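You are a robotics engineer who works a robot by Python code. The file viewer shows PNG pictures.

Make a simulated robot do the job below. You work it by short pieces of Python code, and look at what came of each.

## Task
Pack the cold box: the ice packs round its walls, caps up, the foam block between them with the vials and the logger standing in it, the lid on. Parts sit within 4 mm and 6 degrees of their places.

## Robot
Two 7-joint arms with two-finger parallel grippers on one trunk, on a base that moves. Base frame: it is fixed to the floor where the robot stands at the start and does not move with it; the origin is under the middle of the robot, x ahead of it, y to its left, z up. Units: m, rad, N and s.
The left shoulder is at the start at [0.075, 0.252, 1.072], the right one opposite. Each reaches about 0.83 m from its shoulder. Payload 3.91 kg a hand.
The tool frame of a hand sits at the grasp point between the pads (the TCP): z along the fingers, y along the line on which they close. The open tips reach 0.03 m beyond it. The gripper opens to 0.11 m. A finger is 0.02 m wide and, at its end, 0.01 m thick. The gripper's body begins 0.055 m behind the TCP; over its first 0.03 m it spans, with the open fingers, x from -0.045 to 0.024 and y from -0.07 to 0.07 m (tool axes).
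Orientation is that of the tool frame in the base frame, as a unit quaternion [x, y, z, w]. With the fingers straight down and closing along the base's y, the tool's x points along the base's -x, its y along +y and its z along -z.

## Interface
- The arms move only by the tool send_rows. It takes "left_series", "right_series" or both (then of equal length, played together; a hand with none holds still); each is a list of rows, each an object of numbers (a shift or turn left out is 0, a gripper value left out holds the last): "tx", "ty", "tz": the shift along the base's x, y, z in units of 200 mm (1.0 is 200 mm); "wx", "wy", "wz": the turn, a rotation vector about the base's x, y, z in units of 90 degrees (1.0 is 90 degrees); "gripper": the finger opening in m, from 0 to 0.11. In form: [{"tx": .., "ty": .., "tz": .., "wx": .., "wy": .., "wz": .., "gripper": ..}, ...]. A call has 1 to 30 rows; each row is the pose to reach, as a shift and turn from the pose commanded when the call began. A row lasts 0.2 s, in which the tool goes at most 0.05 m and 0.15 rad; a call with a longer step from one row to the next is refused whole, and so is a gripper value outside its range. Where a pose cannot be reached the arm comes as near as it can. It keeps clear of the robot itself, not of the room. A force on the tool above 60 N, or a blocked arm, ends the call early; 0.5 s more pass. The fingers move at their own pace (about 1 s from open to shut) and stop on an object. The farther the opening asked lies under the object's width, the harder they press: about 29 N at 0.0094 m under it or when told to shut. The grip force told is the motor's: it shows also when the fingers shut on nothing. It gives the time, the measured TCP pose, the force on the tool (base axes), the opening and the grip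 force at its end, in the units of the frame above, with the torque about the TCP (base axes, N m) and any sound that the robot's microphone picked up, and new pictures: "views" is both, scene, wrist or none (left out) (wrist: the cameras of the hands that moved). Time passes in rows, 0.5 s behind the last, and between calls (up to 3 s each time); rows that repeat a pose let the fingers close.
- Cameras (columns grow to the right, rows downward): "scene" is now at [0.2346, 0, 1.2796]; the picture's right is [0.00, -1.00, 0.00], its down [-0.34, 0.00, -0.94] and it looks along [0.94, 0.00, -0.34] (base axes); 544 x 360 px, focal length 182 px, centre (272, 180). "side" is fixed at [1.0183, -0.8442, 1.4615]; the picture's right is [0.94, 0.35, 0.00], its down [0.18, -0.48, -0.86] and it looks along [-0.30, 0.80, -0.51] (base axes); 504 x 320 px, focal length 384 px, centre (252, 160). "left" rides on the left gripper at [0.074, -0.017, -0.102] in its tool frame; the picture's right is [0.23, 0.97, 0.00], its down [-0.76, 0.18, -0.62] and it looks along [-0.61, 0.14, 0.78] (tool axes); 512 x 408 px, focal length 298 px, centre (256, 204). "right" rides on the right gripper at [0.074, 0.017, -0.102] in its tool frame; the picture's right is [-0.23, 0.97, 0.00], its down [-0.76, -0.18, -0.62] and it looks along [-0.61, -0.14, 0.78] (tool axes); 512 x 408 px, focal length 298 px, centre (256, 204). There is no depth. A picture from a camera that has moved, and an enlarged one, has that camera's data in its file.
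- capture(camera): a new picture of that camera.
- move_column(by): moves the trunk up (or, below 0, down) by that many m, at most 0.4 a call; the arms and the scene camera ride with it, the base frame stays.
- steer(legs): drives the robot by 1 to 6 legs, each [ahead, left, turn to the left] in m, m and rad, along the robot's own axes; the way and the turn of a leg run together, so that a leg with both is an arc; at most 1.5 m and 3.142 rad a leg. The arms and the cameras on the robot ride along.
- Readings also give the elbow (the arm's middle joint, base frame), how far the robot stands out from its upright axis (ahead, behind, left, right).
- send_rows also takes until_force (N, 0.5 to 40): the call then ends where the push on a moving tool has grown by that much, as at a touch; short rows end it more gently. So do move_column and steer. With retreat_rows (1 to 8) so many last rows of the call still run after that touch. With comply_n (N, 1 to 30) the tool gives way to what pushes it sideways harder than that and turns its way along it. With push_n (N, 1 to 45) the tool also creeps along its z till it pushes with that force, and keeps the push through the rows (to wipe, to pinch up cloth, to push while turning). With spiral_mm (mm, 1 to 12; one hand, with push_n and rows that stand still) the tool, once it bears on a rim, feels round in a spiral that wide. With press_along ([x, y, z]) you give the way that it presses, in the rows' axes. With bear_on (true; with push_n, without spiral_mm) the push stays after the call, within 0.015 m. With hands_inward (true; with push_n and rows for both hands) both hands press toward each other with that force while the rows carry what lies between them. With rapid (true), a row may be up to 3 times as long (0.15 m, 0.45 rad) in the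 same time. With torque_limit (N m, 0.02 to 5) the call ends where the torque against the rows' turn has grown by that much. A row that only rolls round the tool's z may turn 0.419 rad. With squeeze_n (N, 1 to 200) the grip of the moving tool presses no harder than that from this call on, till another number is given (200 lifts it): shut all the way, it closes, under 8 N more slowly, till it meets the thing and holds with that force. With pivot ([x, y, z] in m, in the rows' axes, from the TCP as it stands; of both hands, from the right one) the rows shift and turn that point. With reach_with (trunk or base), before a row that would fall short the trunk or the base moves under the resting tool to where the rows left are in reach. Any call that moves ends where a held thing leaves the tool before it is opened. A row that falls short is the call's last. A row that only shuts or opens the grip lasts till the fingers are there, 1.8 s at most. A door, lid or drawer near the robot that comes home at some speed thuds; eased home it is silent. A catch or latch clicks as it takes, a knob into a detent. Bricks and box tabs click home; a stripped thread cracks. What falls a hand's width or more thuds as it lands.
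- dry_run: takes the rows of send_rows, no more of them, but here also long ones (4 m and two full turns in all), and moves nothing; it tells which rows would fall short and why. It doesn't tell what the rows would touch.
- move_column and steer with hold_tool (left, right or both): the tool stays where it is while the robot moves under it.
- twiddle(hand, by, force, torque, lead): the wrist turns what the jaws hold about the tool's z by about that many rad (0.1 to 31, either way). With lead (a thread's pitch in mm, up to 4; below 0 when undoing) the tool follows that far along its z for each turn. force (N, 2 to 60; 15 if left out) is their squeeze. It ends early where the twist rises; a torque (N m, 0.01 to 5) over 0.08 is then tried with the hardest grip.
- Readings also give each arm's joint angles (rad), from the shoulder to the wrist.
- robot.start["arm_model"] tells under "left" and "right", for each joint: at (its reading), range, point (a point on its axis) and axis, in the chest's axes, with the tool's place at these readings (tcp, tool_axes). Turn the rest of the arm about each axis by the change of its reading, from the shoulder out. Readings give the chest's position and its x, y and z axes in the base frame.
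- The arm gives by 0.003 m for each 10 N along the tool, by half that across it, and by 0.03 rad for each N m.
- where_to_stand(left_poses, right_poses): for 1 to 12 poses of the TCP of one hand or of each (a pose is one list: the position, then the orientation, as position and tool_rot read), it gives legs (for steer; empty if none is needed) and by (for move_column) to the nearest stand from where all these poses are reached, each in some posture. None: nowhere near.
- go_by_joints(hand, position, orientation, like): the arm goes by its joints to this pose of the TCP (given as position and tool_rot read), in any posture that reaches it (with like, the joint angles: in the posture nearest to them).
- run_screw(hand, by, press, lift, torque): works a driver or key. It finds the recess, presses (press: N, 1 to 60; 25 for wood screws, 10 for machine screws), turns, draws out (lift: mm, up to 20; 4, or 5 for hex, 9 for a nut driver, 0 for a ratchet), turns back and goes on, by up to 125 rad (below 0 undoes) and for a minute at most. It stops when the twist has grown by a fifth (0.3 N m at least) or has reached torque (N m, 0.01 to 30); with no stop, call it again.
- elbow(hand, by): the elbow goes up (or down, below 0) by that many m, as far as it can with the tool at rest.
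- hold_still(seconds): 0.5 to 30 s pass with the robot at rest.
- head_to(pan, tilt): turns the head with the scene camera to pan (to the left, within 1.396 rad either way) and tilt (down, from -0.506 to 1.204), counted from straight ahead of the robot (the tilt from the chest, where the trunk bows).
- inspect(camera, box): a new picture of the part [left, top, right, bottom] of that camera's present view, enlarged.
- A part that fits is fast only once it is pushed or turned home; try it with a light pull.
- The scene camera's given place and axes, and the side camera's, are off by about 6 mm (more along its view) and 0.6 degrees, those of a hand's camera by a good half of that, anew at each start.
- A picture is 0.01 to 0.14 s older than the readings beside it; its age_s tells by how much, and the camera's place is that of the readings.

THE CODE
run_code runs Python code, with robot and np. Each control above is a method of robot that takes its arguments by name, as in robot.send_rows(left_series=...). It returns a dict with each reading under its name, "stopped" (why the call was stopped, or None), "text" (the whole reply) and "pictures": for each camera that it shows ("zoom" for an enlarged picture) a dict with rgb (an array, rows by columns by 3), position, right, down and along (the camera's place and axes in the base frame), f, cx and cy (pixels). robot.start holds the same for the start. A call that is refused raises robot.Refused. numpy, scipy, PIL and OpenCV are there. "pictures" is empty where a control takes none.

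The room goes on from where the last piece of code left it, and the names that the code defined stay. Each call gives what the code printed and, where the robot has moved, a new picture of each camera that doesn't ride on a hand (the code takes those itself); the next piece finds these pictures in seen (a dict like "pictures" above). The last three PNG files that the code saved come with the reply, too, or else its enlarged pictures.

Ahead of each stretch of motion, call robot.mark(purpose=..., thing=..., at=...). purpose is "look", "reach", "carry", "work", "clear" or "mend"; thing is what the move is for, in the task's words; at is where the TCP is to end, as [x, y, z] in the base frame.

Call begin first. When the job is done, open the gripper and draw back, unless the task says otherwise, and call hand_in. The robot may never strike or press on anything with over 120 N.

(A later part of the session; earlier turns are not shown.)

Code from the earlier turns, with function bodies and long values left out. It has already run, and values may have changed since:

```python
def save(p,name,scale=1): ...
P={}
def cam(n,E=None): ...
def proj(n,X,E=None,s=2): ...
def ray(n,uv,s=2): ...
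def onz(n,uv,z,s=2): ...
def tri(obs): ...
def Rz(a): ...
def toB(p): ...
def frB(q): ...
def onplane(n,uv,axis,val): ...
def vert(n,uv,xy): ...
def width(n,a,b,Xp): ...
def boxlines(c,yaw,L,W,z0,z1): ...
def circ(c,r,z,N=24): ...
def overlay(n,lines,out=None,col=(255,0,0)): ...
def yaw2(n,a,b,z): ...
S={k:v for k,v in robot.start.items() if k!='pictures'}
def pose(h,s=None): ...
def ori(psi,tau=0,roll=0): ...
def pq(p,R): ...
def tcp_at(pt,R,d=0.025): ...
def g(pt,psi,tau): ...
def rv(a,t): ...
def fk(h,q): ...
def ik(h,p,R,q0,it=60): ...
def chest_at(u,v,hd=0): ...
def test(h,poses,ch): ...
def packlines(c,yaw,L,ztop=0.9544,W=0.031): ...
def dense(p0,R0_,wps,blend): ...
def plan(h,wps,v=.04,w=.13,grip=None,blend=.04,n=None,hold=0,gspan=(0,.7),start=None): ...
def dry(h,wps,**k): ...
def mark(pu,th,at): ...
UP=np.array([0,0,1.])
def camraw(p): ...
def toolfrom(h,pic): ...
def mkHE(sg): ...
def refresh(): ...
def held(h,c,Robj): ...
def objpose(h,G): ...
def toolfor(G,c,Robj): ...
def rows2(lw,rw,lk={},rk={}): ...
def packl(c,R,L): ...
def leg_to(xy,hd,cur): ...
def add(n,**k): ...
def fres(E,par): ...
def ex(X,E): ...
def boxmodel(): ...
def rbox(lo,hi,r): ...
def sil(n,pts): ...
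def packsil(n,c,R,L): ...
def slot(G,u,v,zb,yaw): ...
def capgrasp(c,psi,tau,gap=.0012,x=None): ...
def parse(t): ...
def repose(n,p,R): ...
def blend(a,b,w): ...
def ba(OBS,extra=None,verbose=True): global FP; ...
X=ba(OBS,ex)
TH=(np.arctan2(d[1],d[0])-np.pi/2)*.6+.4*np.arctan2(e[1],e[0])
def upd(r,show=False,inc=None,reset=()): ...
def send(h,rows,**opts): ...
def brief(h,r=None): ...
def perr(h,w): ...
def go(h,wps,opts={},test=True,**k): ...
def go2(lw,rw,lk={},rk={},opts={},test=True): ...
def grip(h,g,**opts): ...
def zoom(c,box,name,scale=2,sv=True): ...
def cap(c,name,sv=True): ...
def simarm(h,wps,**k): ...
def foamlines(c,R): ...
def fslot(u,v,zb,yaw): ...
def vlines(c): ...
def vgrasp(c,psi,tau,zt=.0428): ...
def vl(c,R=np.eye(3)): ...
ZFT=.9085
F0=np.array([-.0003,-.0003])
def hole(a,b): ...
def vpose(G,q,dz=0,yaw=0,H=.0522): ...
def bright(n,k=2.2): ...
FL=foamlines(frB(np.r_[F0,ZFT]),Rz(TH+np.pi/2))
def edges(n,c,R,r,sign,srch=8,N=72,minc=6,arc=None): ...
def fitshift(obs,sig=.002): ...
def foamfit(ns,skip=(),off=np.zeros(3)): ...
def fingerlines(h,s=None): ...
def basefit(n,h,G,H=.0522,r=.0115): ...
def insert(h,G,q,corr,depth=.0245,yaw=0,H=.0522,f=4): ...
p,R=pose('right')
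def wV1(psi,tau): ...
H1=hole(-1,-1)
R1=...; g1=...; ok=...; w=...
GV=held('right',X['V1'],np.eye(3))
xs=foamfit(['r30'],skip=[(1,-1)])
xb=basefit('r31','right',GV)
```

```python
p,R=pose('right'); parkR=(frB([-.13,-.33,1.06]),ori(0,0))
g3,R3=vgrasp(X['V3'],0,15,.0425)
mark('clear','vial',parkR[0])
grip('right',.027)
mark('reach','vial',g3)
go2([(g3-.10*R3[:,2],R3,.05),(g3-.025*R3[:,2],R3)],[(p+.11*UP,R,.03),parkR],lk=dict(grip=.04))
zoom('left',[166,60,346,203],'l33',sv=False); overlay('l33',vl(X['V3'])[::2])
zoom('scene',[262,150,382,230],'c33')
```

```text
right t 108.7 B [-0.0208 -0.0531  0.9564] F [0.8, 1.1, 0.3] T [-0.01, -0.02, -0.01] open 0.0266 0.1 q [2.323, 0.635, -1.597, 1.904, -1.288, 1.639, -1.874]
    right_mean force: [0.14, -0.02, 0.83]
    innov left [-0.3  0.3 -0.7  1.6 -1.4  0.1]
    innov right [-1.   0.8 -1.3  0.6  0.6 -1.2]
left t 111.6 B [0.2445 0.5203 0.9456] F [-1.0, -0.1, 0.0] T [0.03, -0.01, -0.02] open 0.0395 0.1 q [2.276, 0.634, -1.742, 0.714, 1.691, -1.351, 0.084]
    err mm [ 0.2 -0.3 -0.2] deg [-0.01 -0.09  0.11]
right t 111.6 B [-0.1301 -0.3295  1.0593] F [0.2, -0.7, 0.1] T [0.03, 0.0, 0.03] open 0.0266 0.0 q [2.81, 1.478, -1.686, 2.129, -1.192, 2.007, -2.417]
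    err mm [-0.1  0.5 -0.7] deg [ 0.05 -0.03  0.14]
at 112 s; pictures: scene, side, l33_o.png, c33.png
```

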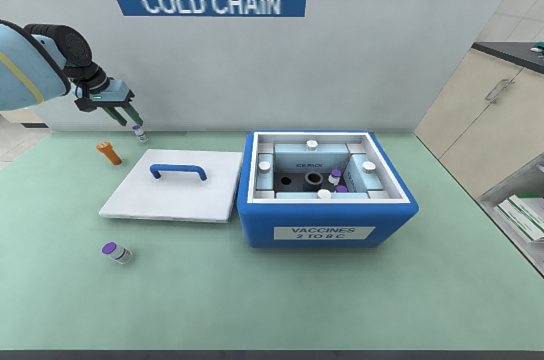

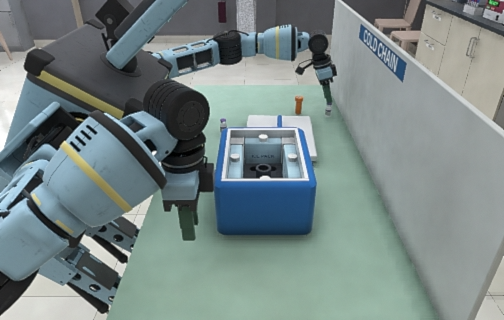

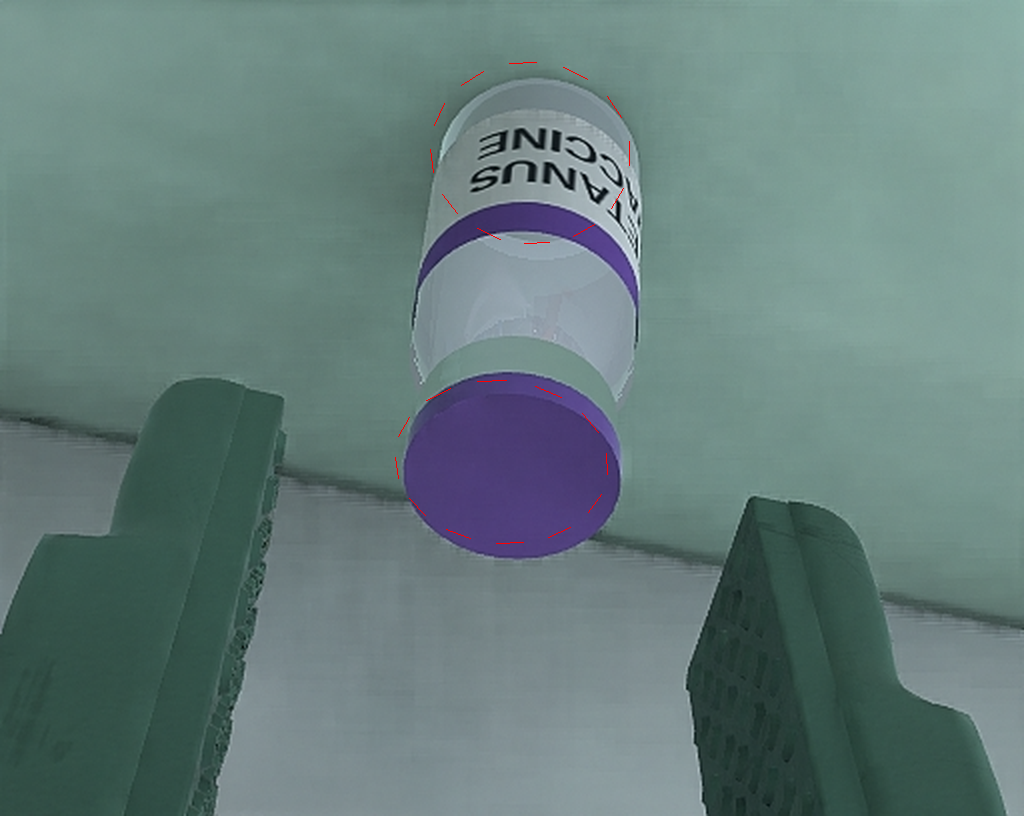

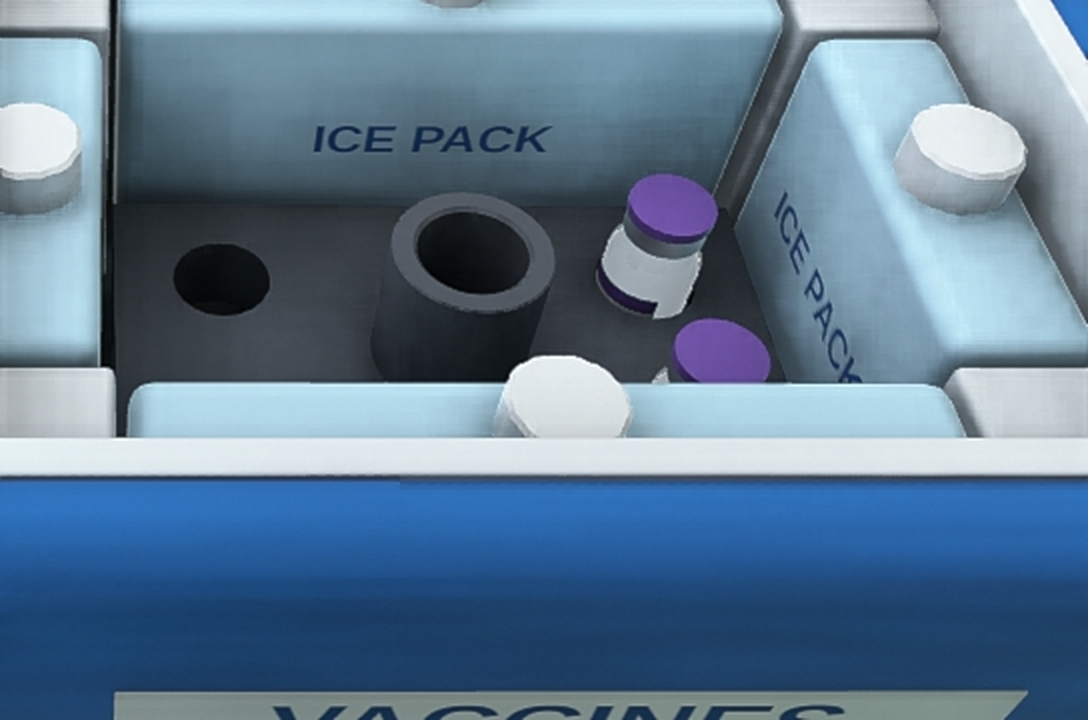

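```python
V3=onz('l33',(512,476),.9027)-[0,0,.0002]; print(toB(V3)-toB(X['V3']))
g3,R3=vgrasp(V3,0,15,.0428)
go('left',[(g3,R3)],v=.012)
grip('left',0.,squeeze_n=20); assert .018<S['left_opening']<.0215
GV=held('left',V3,np.eye(3)); print(GV[0]); GV[0][1]=0
H3=hole(1,1)
mark('carry','vial',vpose(GV,H3,-.024)[0])
go('left',[vpose(GV,[.23,.48,1.0])+(.06,),vpose(GV,np.r_[H3[:2],1.03])+(.025,),vpose(GV,H3,.005)],v=.036)
def hoverlook(h,G,tag,skip,H=.0522,box=[186,70,326,182]):
    cap(h,tag+'a',sv=False); L=(FL[12:]+vl(*objpose(h,G)))[::2]; overlay(bright(tag+'a',1.5),L)
    zoom(h,box,tag+'z',sv=False); overlay(bright(tag+'z',1.5),L)
    return foamfit([tag+'a'],skip=skip),basefit(tag+'z',h,G,H)
xs,xb=hoverlook('left',GV,'l34',[(1,-1),(-1,-1)])
zoom('scene',[255,145,345,205],'c34',sv=False); overlay(bright('c34',1.5),(FL[12:]+vl(*objpose('left',GV)))[::2])
```

```text
[0.0004 0.0011 0.0003]
    innov left [ 0.4 -0.9  0.1  0.4 -1.2  0.3]
left t 112.9 B [0.2512 0.5212 0.9221] F [0.0, 0.5, -0.4] T [-0.04, 0.01, 0.02] open 0.0395 0.1 q [2.227, 0.602, -1.726, 0.646, 1.688, -1.318, 0.049]
    err mm [ 0.  -0.5  0.1] deg [-0.02 -0.03  0.15]
left t 113.8 B [0.2512 0.5212 0.9221] F [0.1, 0.4, 0.6] T [-0.01, -0.02, -0.01] open 0.0197 18.3 q [2.227, 0.602, -1.724, 0.644, 1.688, -1.319, 0.042]
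    left_mean force: [0.1, -0.29, 0.0]
[-0.0005  0.0005  0.0204]
    innov left [-0.3  0.9 -0.8  2.1 -0.4 -0.9]
left t 118.8 B [0.0185 0.0549 0.9848] F [0.6, -0.2, -0.9] T [0.01, 0.01, 0.02] open 0.0197 18.0 q [2.522, 0.136, -1.737, 1.665, 1.693, -1.412, 1.513]
    err mm [ 0.4  0.1 -0.5] deg [-0.03 -0.08 -0.12]
foam shift (box axes, mm) [-0.26  0.77 -0.42] 0.38 158
base shift (box axes, mm) [0.27 0.3  0.  ] 0.17 35
at 119 s; pictures: scene, side, l34ab_o.png, l34zb_o.png, c34b_o.png
```

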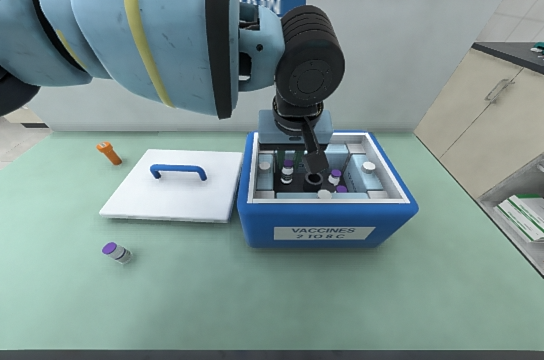

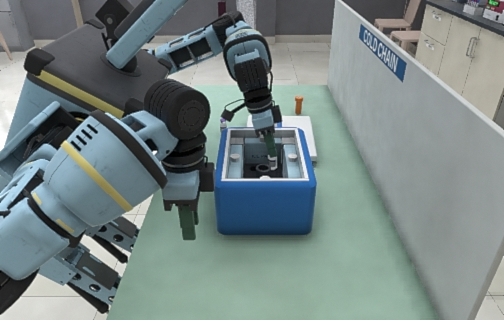

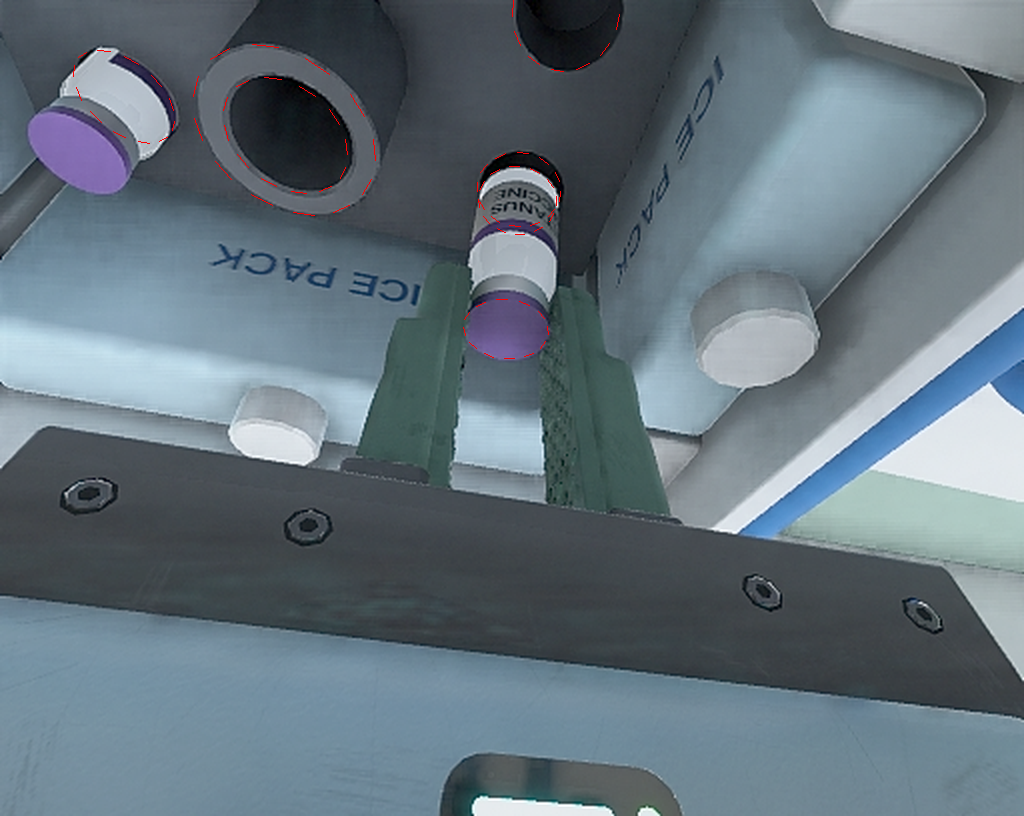

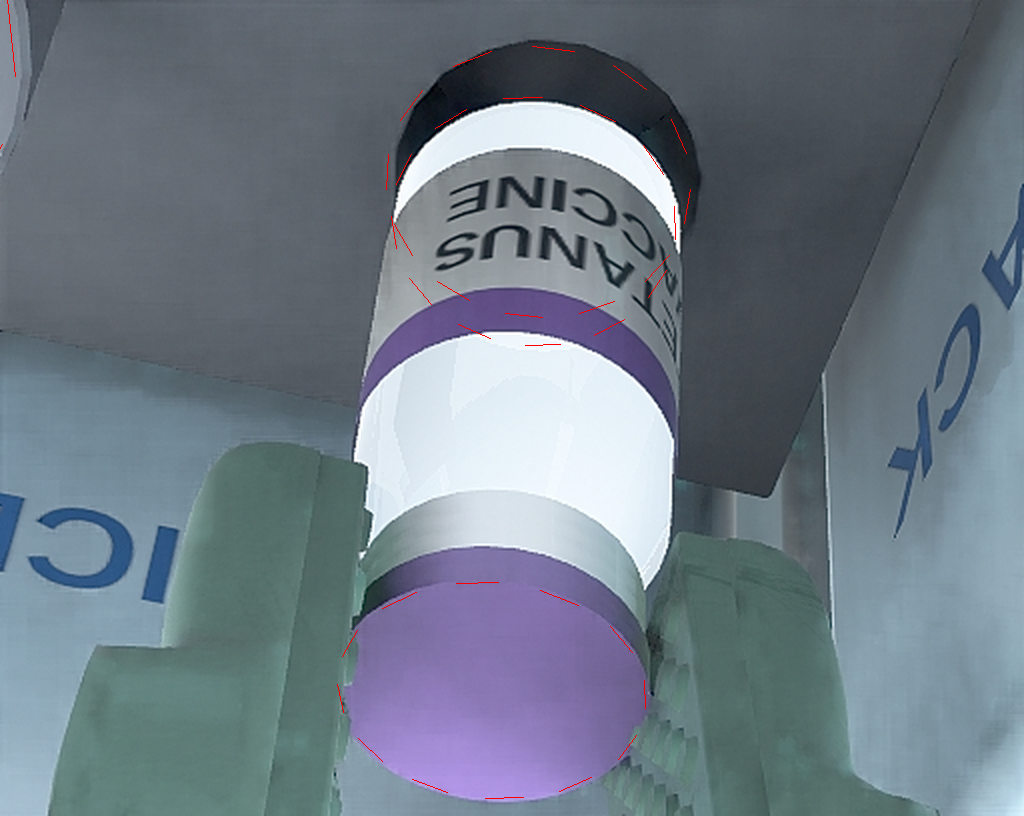

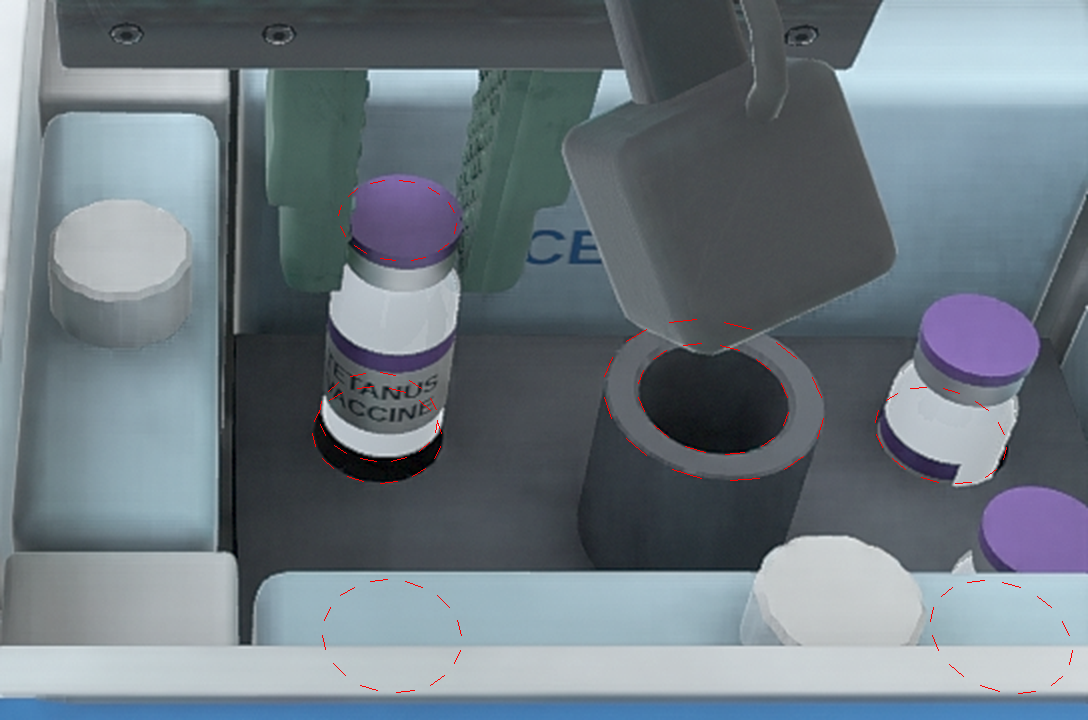

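```python
insert('left',GV,H3,xs-xb,depth=.0238)
zoom('left',[126,30,386,237],'l35',sv=False); save(P[bright('l35',1.5)],'l35.png',2)
zc=objpose('left',GV)[0][2]; print(zc); assert zc<.9385
p,R=pose('left'); g2,R2=vgrasp(X['V2'],0,-5,.0428)
w=[(p+.115*UP,R,.03),(np.r_[g2[:2],1.05],R2,.06),(g2+.025*UP,R2)]
r=dry('left',w+[(g2,R2)]); assert r['text'].startswith('every')
simarm('left',w)
mark('clear','vial',w[0][0])
grip('left',.027)
mark('reach','vial',g2)
go('left',w,grip=.04,gspan=(.45,.8))
zoom('left',[166,70,346,213],'l36',sv=False); overlay('l36',vl(X['V2'])[::2])
```

```text
side step mm [-0.94  0.4  -2.95]
    innov left [-1.   0.9  1.3 -0.9  0.4  1.1]
left t 120.6 B [0.0172 0.0557 0.9566] F [0.2, -0.6, 2.4] T [-0.02, -0.02, 0.01] open 0.0197 18.3 q [2.48, 0.14, -1.765, 1.698, 1.642, -1.379, 1.546]
    err mm [-0.3  0.4  0.6] deg [-0.03 -0.08 -0.1 ]
0.9370542934005069
dry left 17 rows: every row is in reach
0 [0.0172 0.0557 0.972 ] elbow [-0.0865  0.3578  1.191 ] cam [-0.0807  0.0385  1.0511] [ 2.5   0.14 -1.75  1.68  1.67 -1.4   1.53] 0.0
3 [0.0091 0.0739 1.0694] elbow [-0.1073  0.374   1.2333] cam [-0.0873  0.0568  1.1504] [ 2.63  0.19 -1.63  1.62  1.83 -1.55  1.43] 0.0
6 [-0.038   0.1788  1.0634] elbow [-0.1322  0.4782  1.2217] cam [-0.1246  0.1617  1.1548] [ 2.64  0.51 -1.6   1.93  1.94 -1.6   1.42] 0.0
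9 [-0.0851  0.2838  1.0564] elbow [-0.1871  0.5713  1.193 ] cam [-0.1607  0.2666  1.157 ] [ 2.64  0.85 -1.58  2.14  2.05 -1.69  1.32] 0.0
12 [-0.1264  0.3758  1.0189] elbow [-0.2597  0.6381  1.1427] cam [-0.1917  0.3586  1.1265] [ 2.6   1.18 -1.62  2.29  2.05 -1.78  1.16] 0.0
15 [-0.1283  0.38    0.9474] elbow [-0.2664  0.6463  1.1154] cam [-0.1931  0.3628  1.0553] [ 2.47  1.24 -1.71  2.37  1.86 -1.66  1.14] 0.0
left t 121.4 B [0.0172 0.0557 0.9566] F [-0.3, 0.3, -1.0] T [0.02, -0.02, 0.01] open 0.0266 0.0 q [2.477, 0.14, -1.765, 1.693, 1.648, -1.381, 1.541]
    left_mean force: [-0.17, -0.08, 0.68]
    innov left [-0.2 -1.2 -0.   0.4 -0.7  0.3]
left t 125.0 B [-0.1284  0.3795  0.9475] F [0.0, -0.3, -1.2] T [-0.01, 0.0, 0.02] open 0.0412 0.1 q [2.452, 1.237, -1.689, 2.377, 1.866, -1.667, 1.148]
    err mm [-0.2 -0.5  0. ] deg [ 0.02  0.09 -0.14]
at 125 s; pictures: scene, side, l35.png, l36_o.png
```

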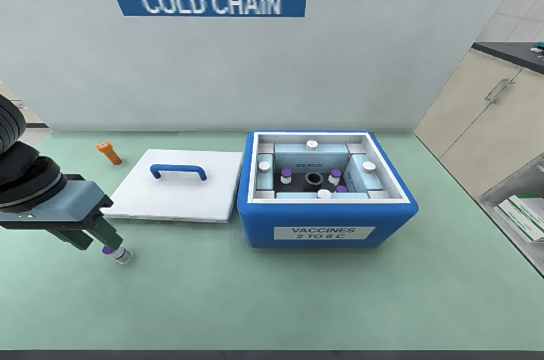

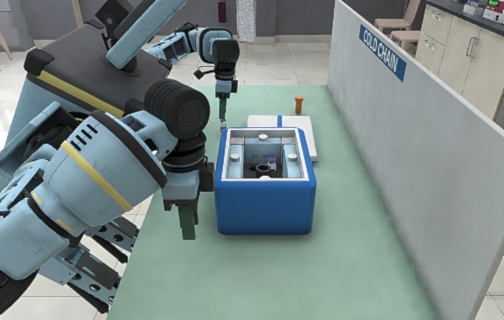

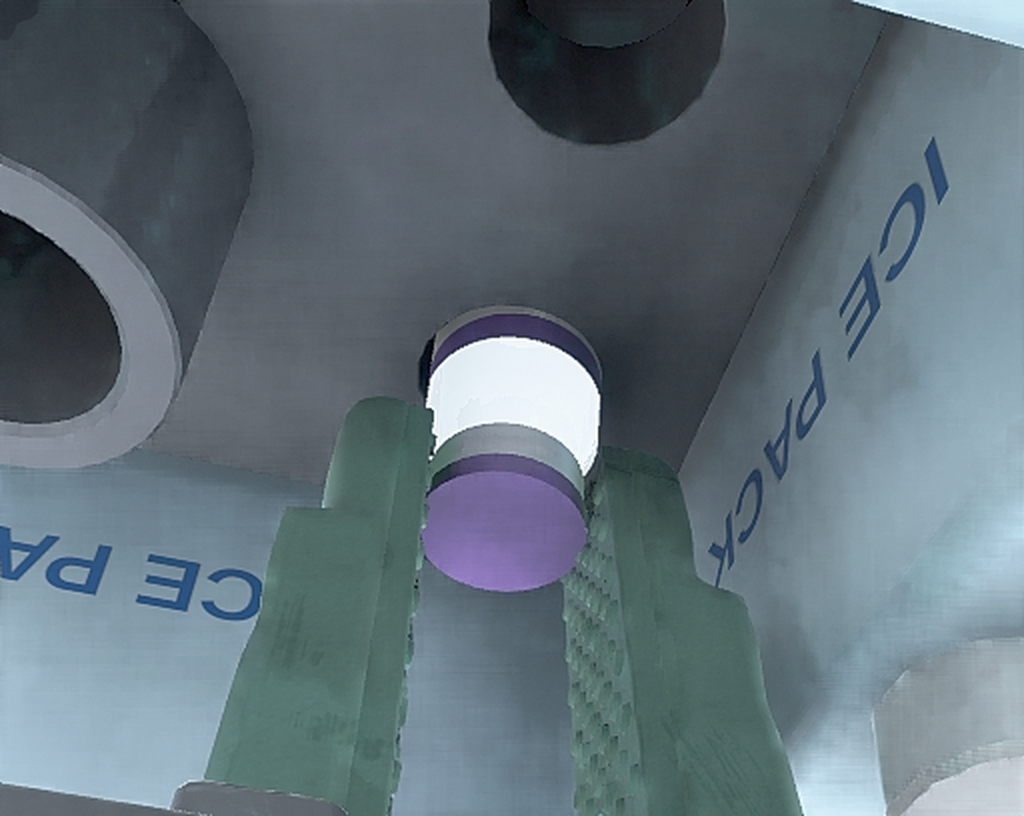

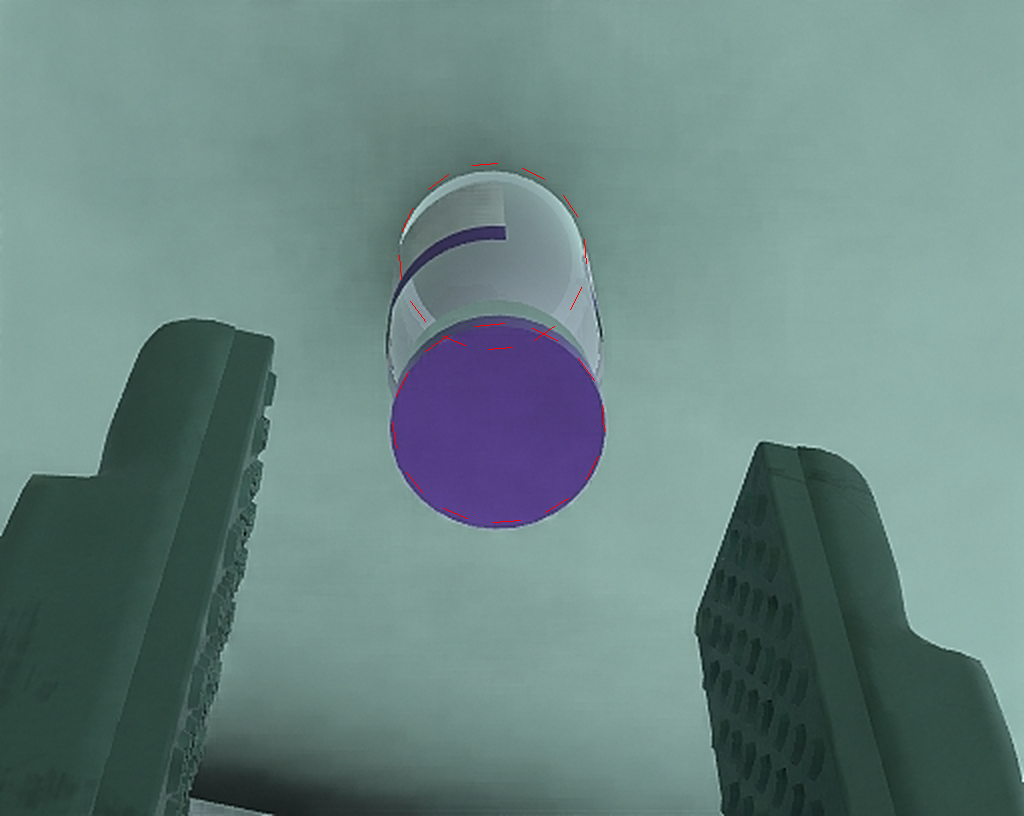

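```python
V2=X['V2']+[.0002,0,.0004]; g2,R2=vgrasp(V2,0,-5,.0428)
go('left',[(g2,R2)],v=.012)
grip('left',0.,squeeze_n=20); assert .018<S['left_opening']<.0215
GV=held('left',V2,np.eye(3)); print(GV[0]); GV[0][1]=0
H2=hole(-1,1)
mark('carry','vial',vpose(GV,H2,-.024)[0])
go('left',[vpose(GV,[-.12,.35,1.012])+(.06,),vpose(GV,np.r_[H2[:2],1.027])+(.025,),vpose(GV,H2,.005)],v=.036)
xs,xb=hoverlook('left',GV,'l37',[(1,-1),(-1,-1),(1,1)],box=[186,85,326,197])
```

```text
innov left [-0.   1.4  0.4  0.3  0.2  0.8]
left t 126.1 B [-0.1279  0.3804  0.9227] F [-0.3, -0.4, -0.1] T [0.03, -0.01, 0.02] open 0.0412 0.1 q [2.436, 1.244, -1.766, 2.393, 1.792, -1.607, 1.141]
    err mm [0.2 0.4 0.2] deg [ 0.03  0.09 -0.06]
left t 127.0 B [-0.1279  0.3804  0.9227] F [-0.5, -0.2, 0.4] T [0.04, -0.02, 0.0] open 0.0198 18.2 q [2.435, 1.244, -1.765, 2.393, 1.792, -1.607, 1.147]
    left_mean force: [0.02, -0.11, 0.23]
[ 0.0003 -0.0004  0.0202]
    innov left [-1.8  0.8 -2.6  0.3  1.5 -2.2]
left t 131.1 B [-0.0226  0.0555  0.9844] F [-0.5, 0.0, -0.8] T [-0.01, -0.03, 0.0] open 0.0198 18.0 q [2.487, 0.129, -1.709, 1.571, 2.019, -1.504, 1.405]
    err mm [-0.3  0.7 -1.4] deg [0.03 0.03 0.16]
foam shift (box axes, mm) [-0.24 -0.16  0.97] 0.34 112
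base shift (box axes, mm) [ 0.71 -0.23  0.  ] 0.17 35
at 131 s; pictures: scene, side, l37ab_o.png, l37zb_o.png
```

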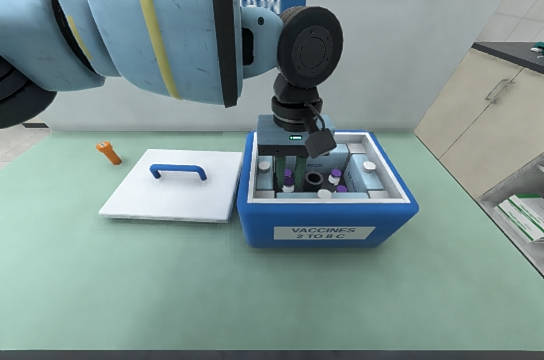

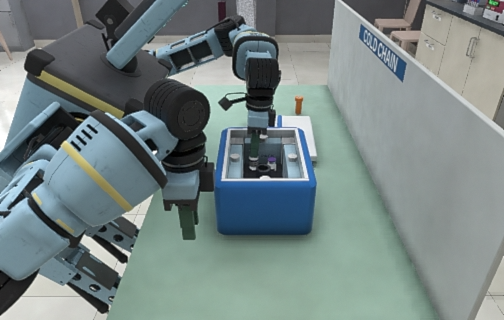

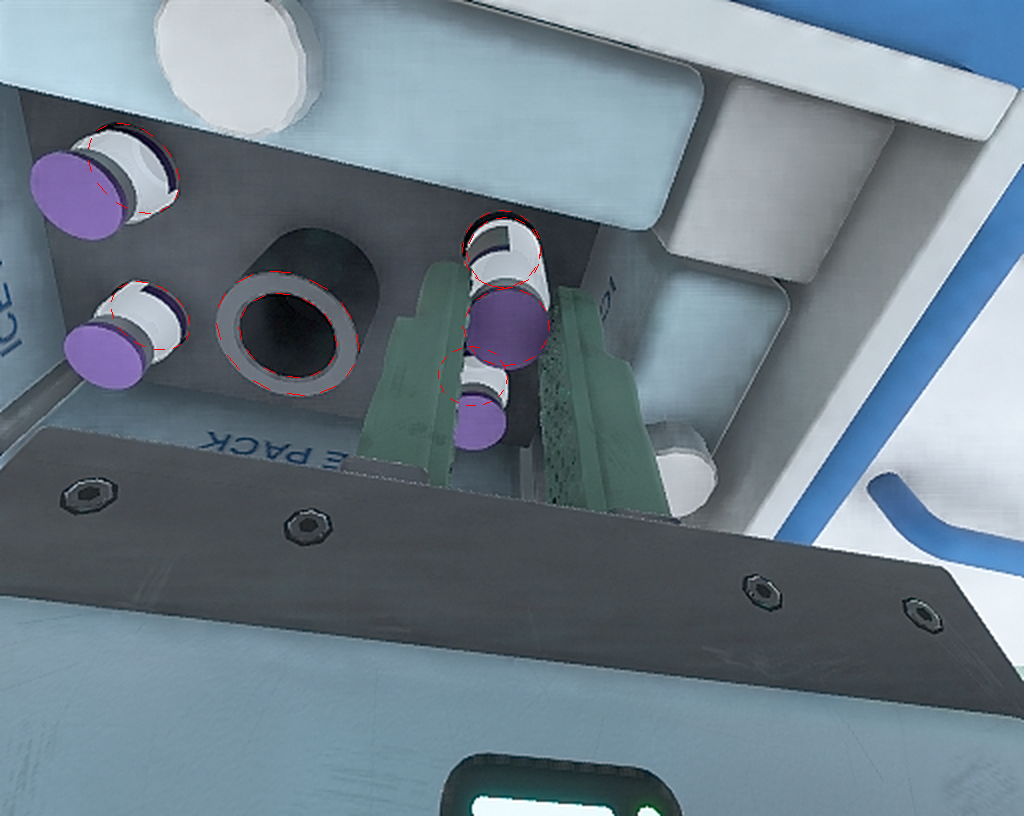

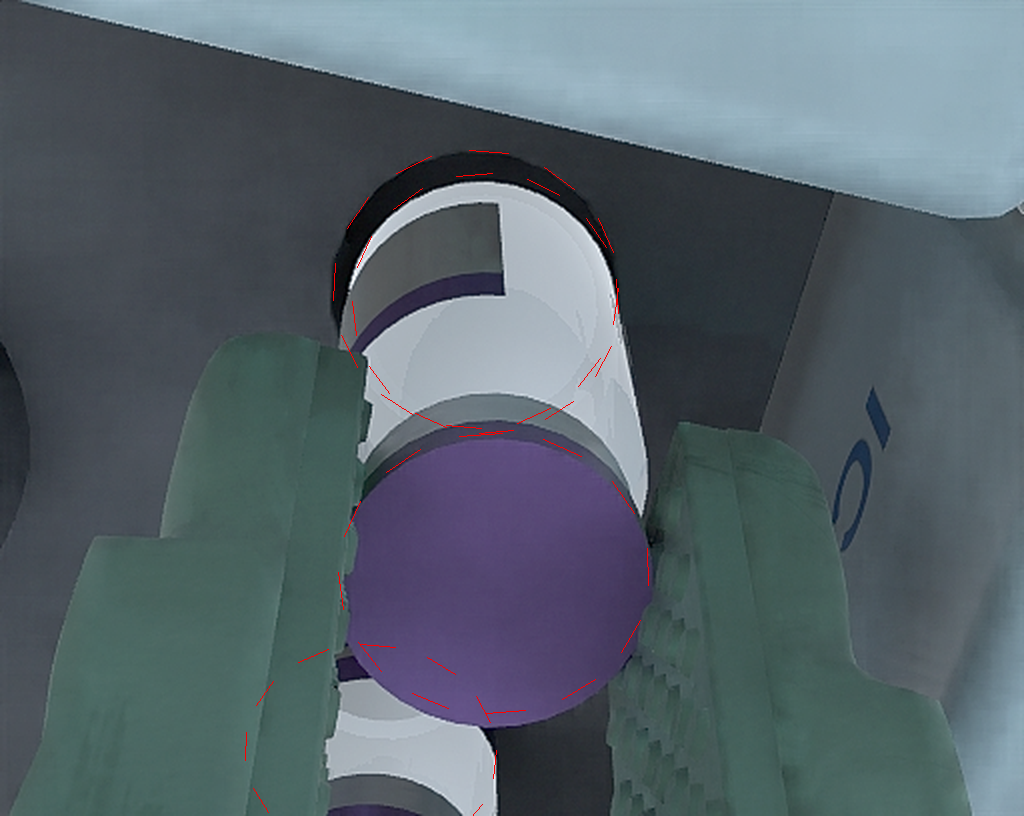

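```python
insert('left',GV,H2,xs-xb*.6,depth=.0245)
zoom('left',[126,30,386,237],'l38',sv=False); save(P[bright('l38',1.5)],'l38.png',2)
zc=objpose('left',GV)[0][2]; print(zc); assert zc<.9395
p,R=pose('left'); gL,RL=vgrasp(X['LG'],0,4,.0505)
w=[(p+.115*UP,R,.03),(np.r_[gL[:2],1.05],RL,.06),(gL+.03*UP,RL)]
r=dry('left',w+[(gL,RL)]); assert r['text'].startswith('every')
mark('clear','vial',w[0][0])
grip('left',.027)
mark('reach','logger',gL)
go('left',w,grip=.05,gspan=(.4,.8))
def ll(c,R=np.eye(3)): return [(c+R@a,c+R@b) for a,b in circ([0,0],.0115,-.066)+circ([0,0],.015,0)]
zoom('left',[166,50,346,193],'l39',sv=False); overlay('l39',ll(X['LG'])[::2])
zoom('scene',[85,130,255,243],'c39')
```

```text
side step mm [-0.39 -0.75 -0.67]
    innov left [ 0.7 -1.9  0.   0.9 -1.1  1. ]
left t 133.1 B [-0.0229  0.054   0.9574] F [0.4, -0.9, -1.7] T [-0.02, 0.02, 0.03] open 0.0198 18.3 q [2.457, 0.122, -1.744, 1.588, 1.991, -1.457, 1.412]
    err mm [ 0.1 -0.8  0.2] deg [0.02 0.03 0.16]
0.9373542392371058
dry left 21 rows: every row is in reach
left t 133.7 B [-0.0229  0.054   0.9574] F [-0.1, -0.3, -0.5] T [0.0, 0.01, -0.04] open 0.0269 0.0 q [2.456, 0.122, -1.744, 1.588, 1.99, -1.459, 1.407]
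    left_mean force: [0.09, 0.04, -0.27]
    innov left [-0.7 -0.  -0.1  0.3  0.3  0.2]
left t 138.1 B [0.1446 0.5489 0.9602] F [-0.3, 0.7, 0.8] T [0.0, 0.01, 0.0] open 0.0499 0.0 q [2.381, 0.909, -1.775, 1.131, 1.7, -1.571, 0.213]
    err mm [-0.1  0.1  0. ] deg [-0.07 -0.08 -0.02]
at 138 s; pictures: scene, side, l38.png, l39_o.png, c39.png
```

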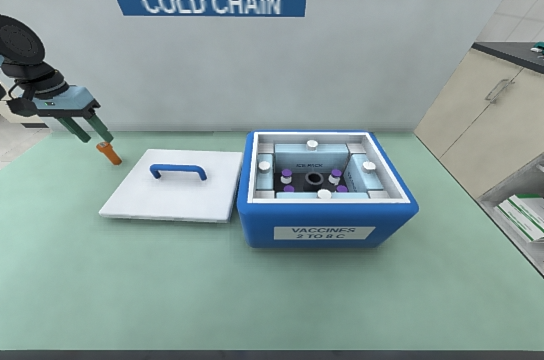

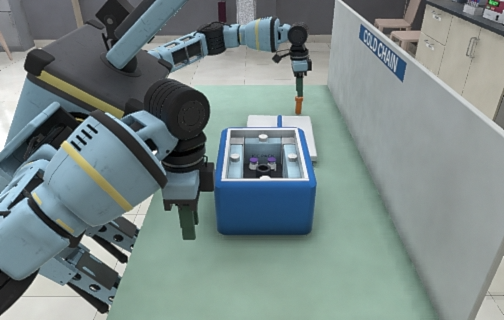

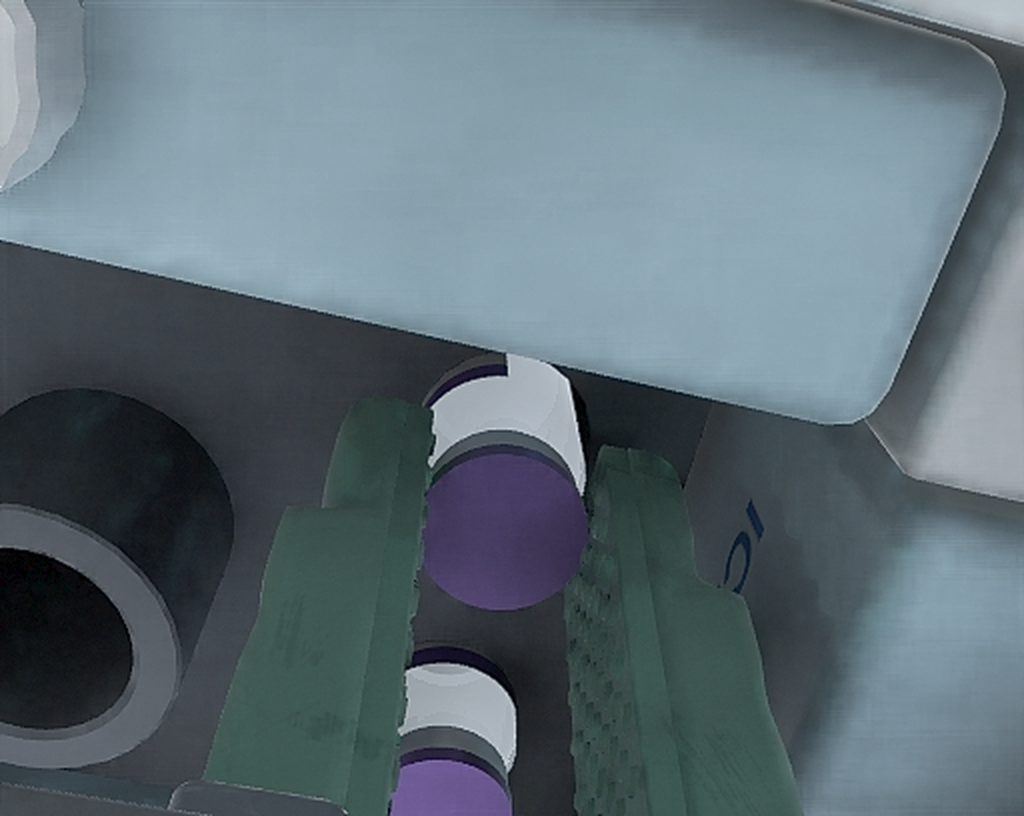

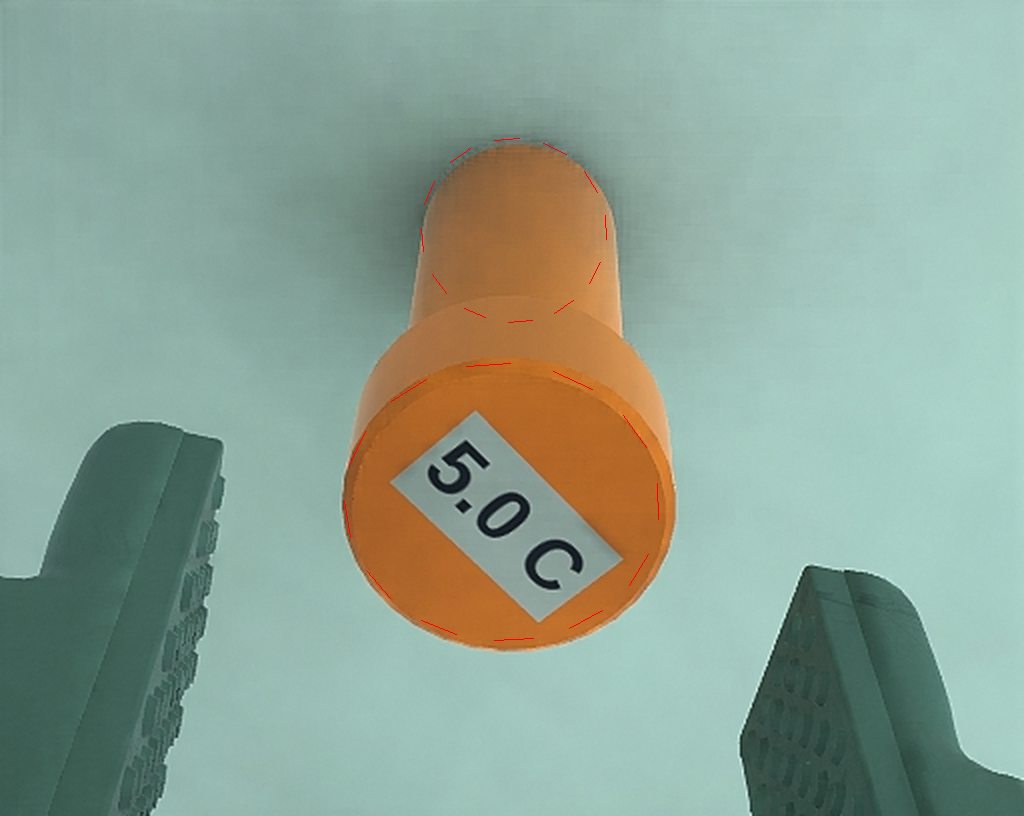

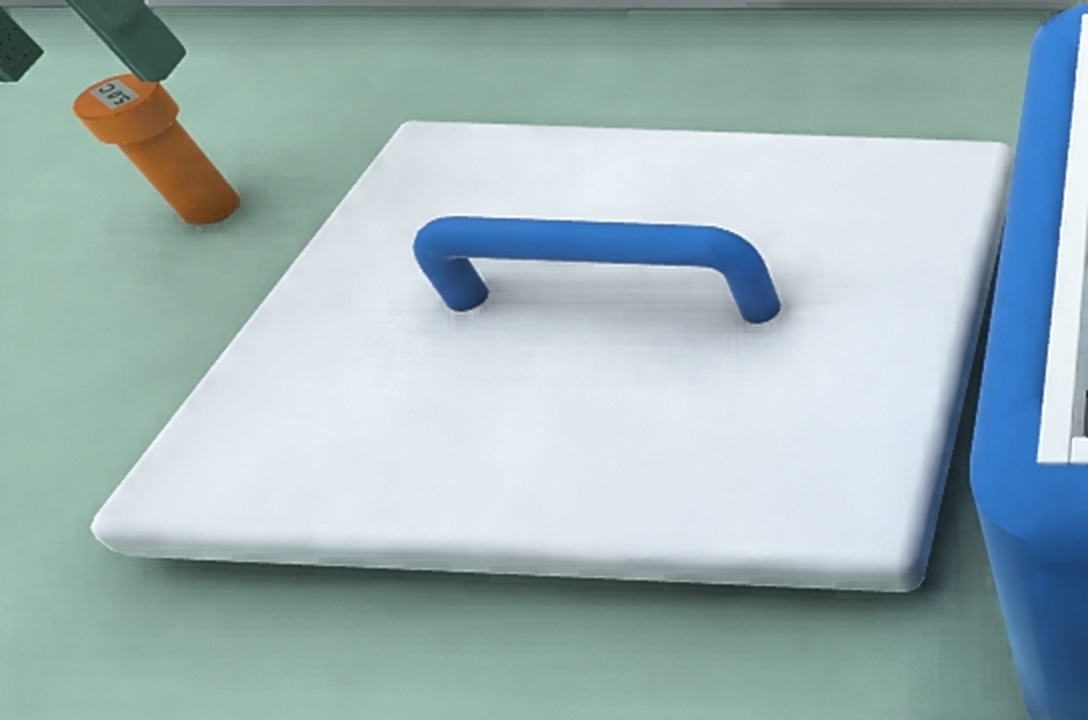

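```python
LGn=X['LG']+Rz(TH)@np.array([.0004,.0005,0]); gL,RL=vgrasp(LGn,0,4,.0505)
go('left',[(gL,RL)],v=.012)
grip('left',0.,squeeze_n=20); assert .028<S['left_opening']<.034
GL=held('left',LGn,np.eye(3)); print(GL[0]); GL[0][1]=0
HT=np.r_[F0,ZFT+.0374]
mark('carry','logger',vpose(GL,HT,-.038,H=.066)[0])
go('left',[vpose(GL,[.135,.50,1.0],H=.066)+(.06,),vpose(GL,np.r_[HT[:2],1.03],H=.066)+(.03,),vpose(GL,HT,.006,H=.066)],v=.036)
cap('left','l40',sv=False); L=(FL[12:]+ll(*objpose('left',GL)))[::2]; overlay(bright('l40',1.5),L)
zoom('left',[176,55,336,182],'l41',sv=False); overlay(bright('l41',1.5),L)
zoom('side',[225,130,309,183],'s41',sv=False); overlay(bright('s41',1.5),L)
```

```text
innov left [-0.1  0.4  0.9  0.4  0.   0.5]
left t 139.4 B [0.1452 0.5494 0.9305] F [-0.2, -0.8, 0.8] T [0.01, 0.01, 0.0] open 0.0499 0.2 q [2.325, 0.918, -1.772, 1.141, 1.686, -1.517, 0.215]
    err mm [0.1 0.1 0.4] deg [-0.07 -0.04 -0.02]
left t 140.6 B [0.1452 0.5494 0.9305] F [-0.2, 0.1, 0.2] T [0.02, 0.02, 0.01] open 0.0305 18.9 q [2.354, 0.915, -1.817, 1.143, 1.712, -1.501, 0.215]
    left_mean force: [-0.15, 0.12, -0.22]
[-0.0004 -0.0001  0.0145]
    innov left [-3.1 -1.4  1.  -1.1 -0.1  0.6]
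left t 145.6 B [-0.0031 -0.0003  1.0329] F [-1.0, 0.5, -1.1] T [-0.02, -0.01, -0.01] open 0.0305 18.8 q [2.571, -0.04, -1.665, 1.372, 1.965, -1.545, 1.393]
    err mm [-1.4 -0.   0.5] deg [ 0.03  0.08 -0.  ]
at 146 s; pictures: scene, side, l40b_o.png, l41b_o.png, s41b_o.png
```

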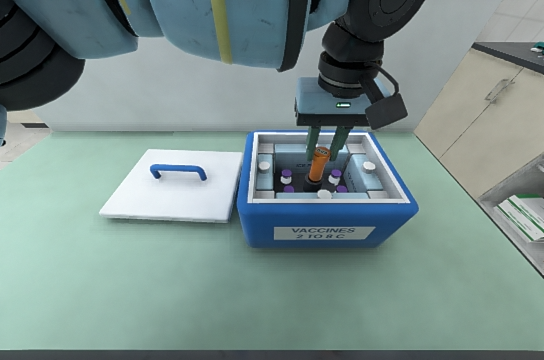

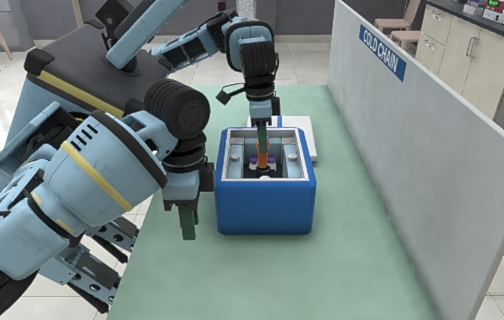

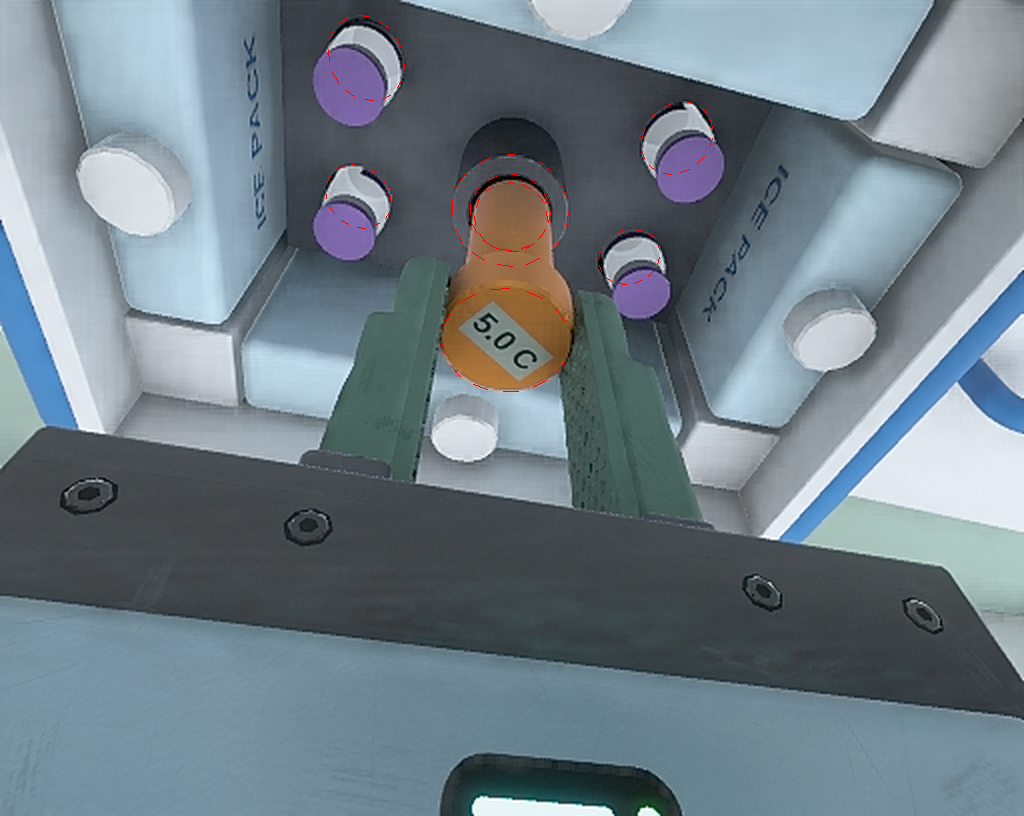

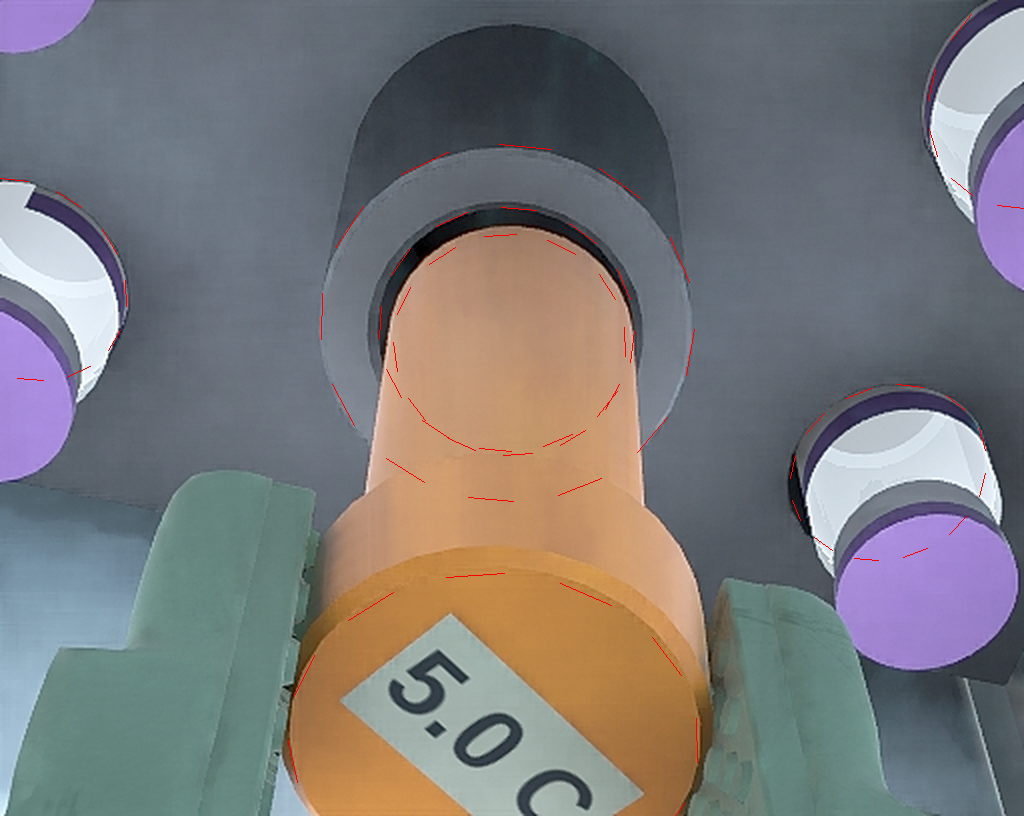

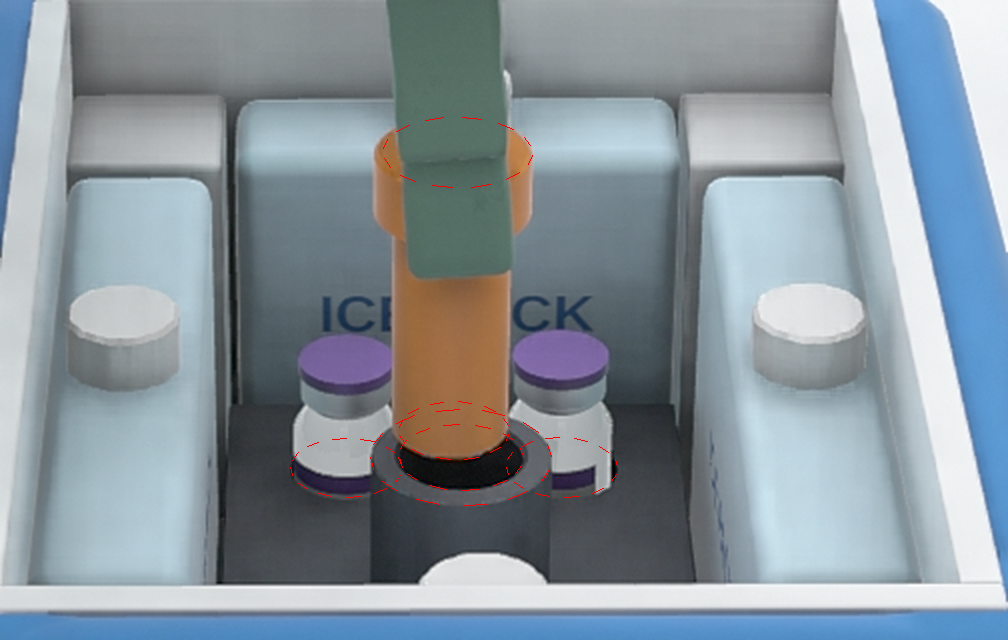

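```python
for dep in (.030,.032,.034):
    c=np.r_[X['tube'][:2],X['tube'][2]-dep]; print(dep,[round(np.linalg.norm((onz('r5',uv,c[2])-c)[:2])*1000,1) for uv in [(455,295),(480,345),(525,364)]])
insert('left',GL,HT,Rz(TH)@np.array([.0007,0,0]),depth=.033,H=.066)
print(toB(objpose('left',GL)[0]))
zoom('side',[225,130,309,183],'s42')
cap('left','l42')
```

```text
0.03 [11.6, 11.2, 11.8]
0.032 [12.1, 12.0, 12.3]
0.034 [12.6, 12.7, 12.8]
side step mm [ 2.1   0.01 -4.49]
    innov left [1.3 0.9 1.2 2.9 0.4 0.6]
left t 147.8 B [-0.0001 -0.0003  0.9938] F [-1.3, -0.9, -0.8] T [0.01, -0.02, -0.03] open 0.0305 19.1 q [2.525, -0.04, -1.721, 1.408, 1.927, -1.471, 1.408]
    err mm [1.  0.  0.5] deg [ 0.03  0.04 -0.  ]
[ 0.0014 -0.0003  0.9794]
at 148 s; pictures: scene, side, s42.png, l42.png
```

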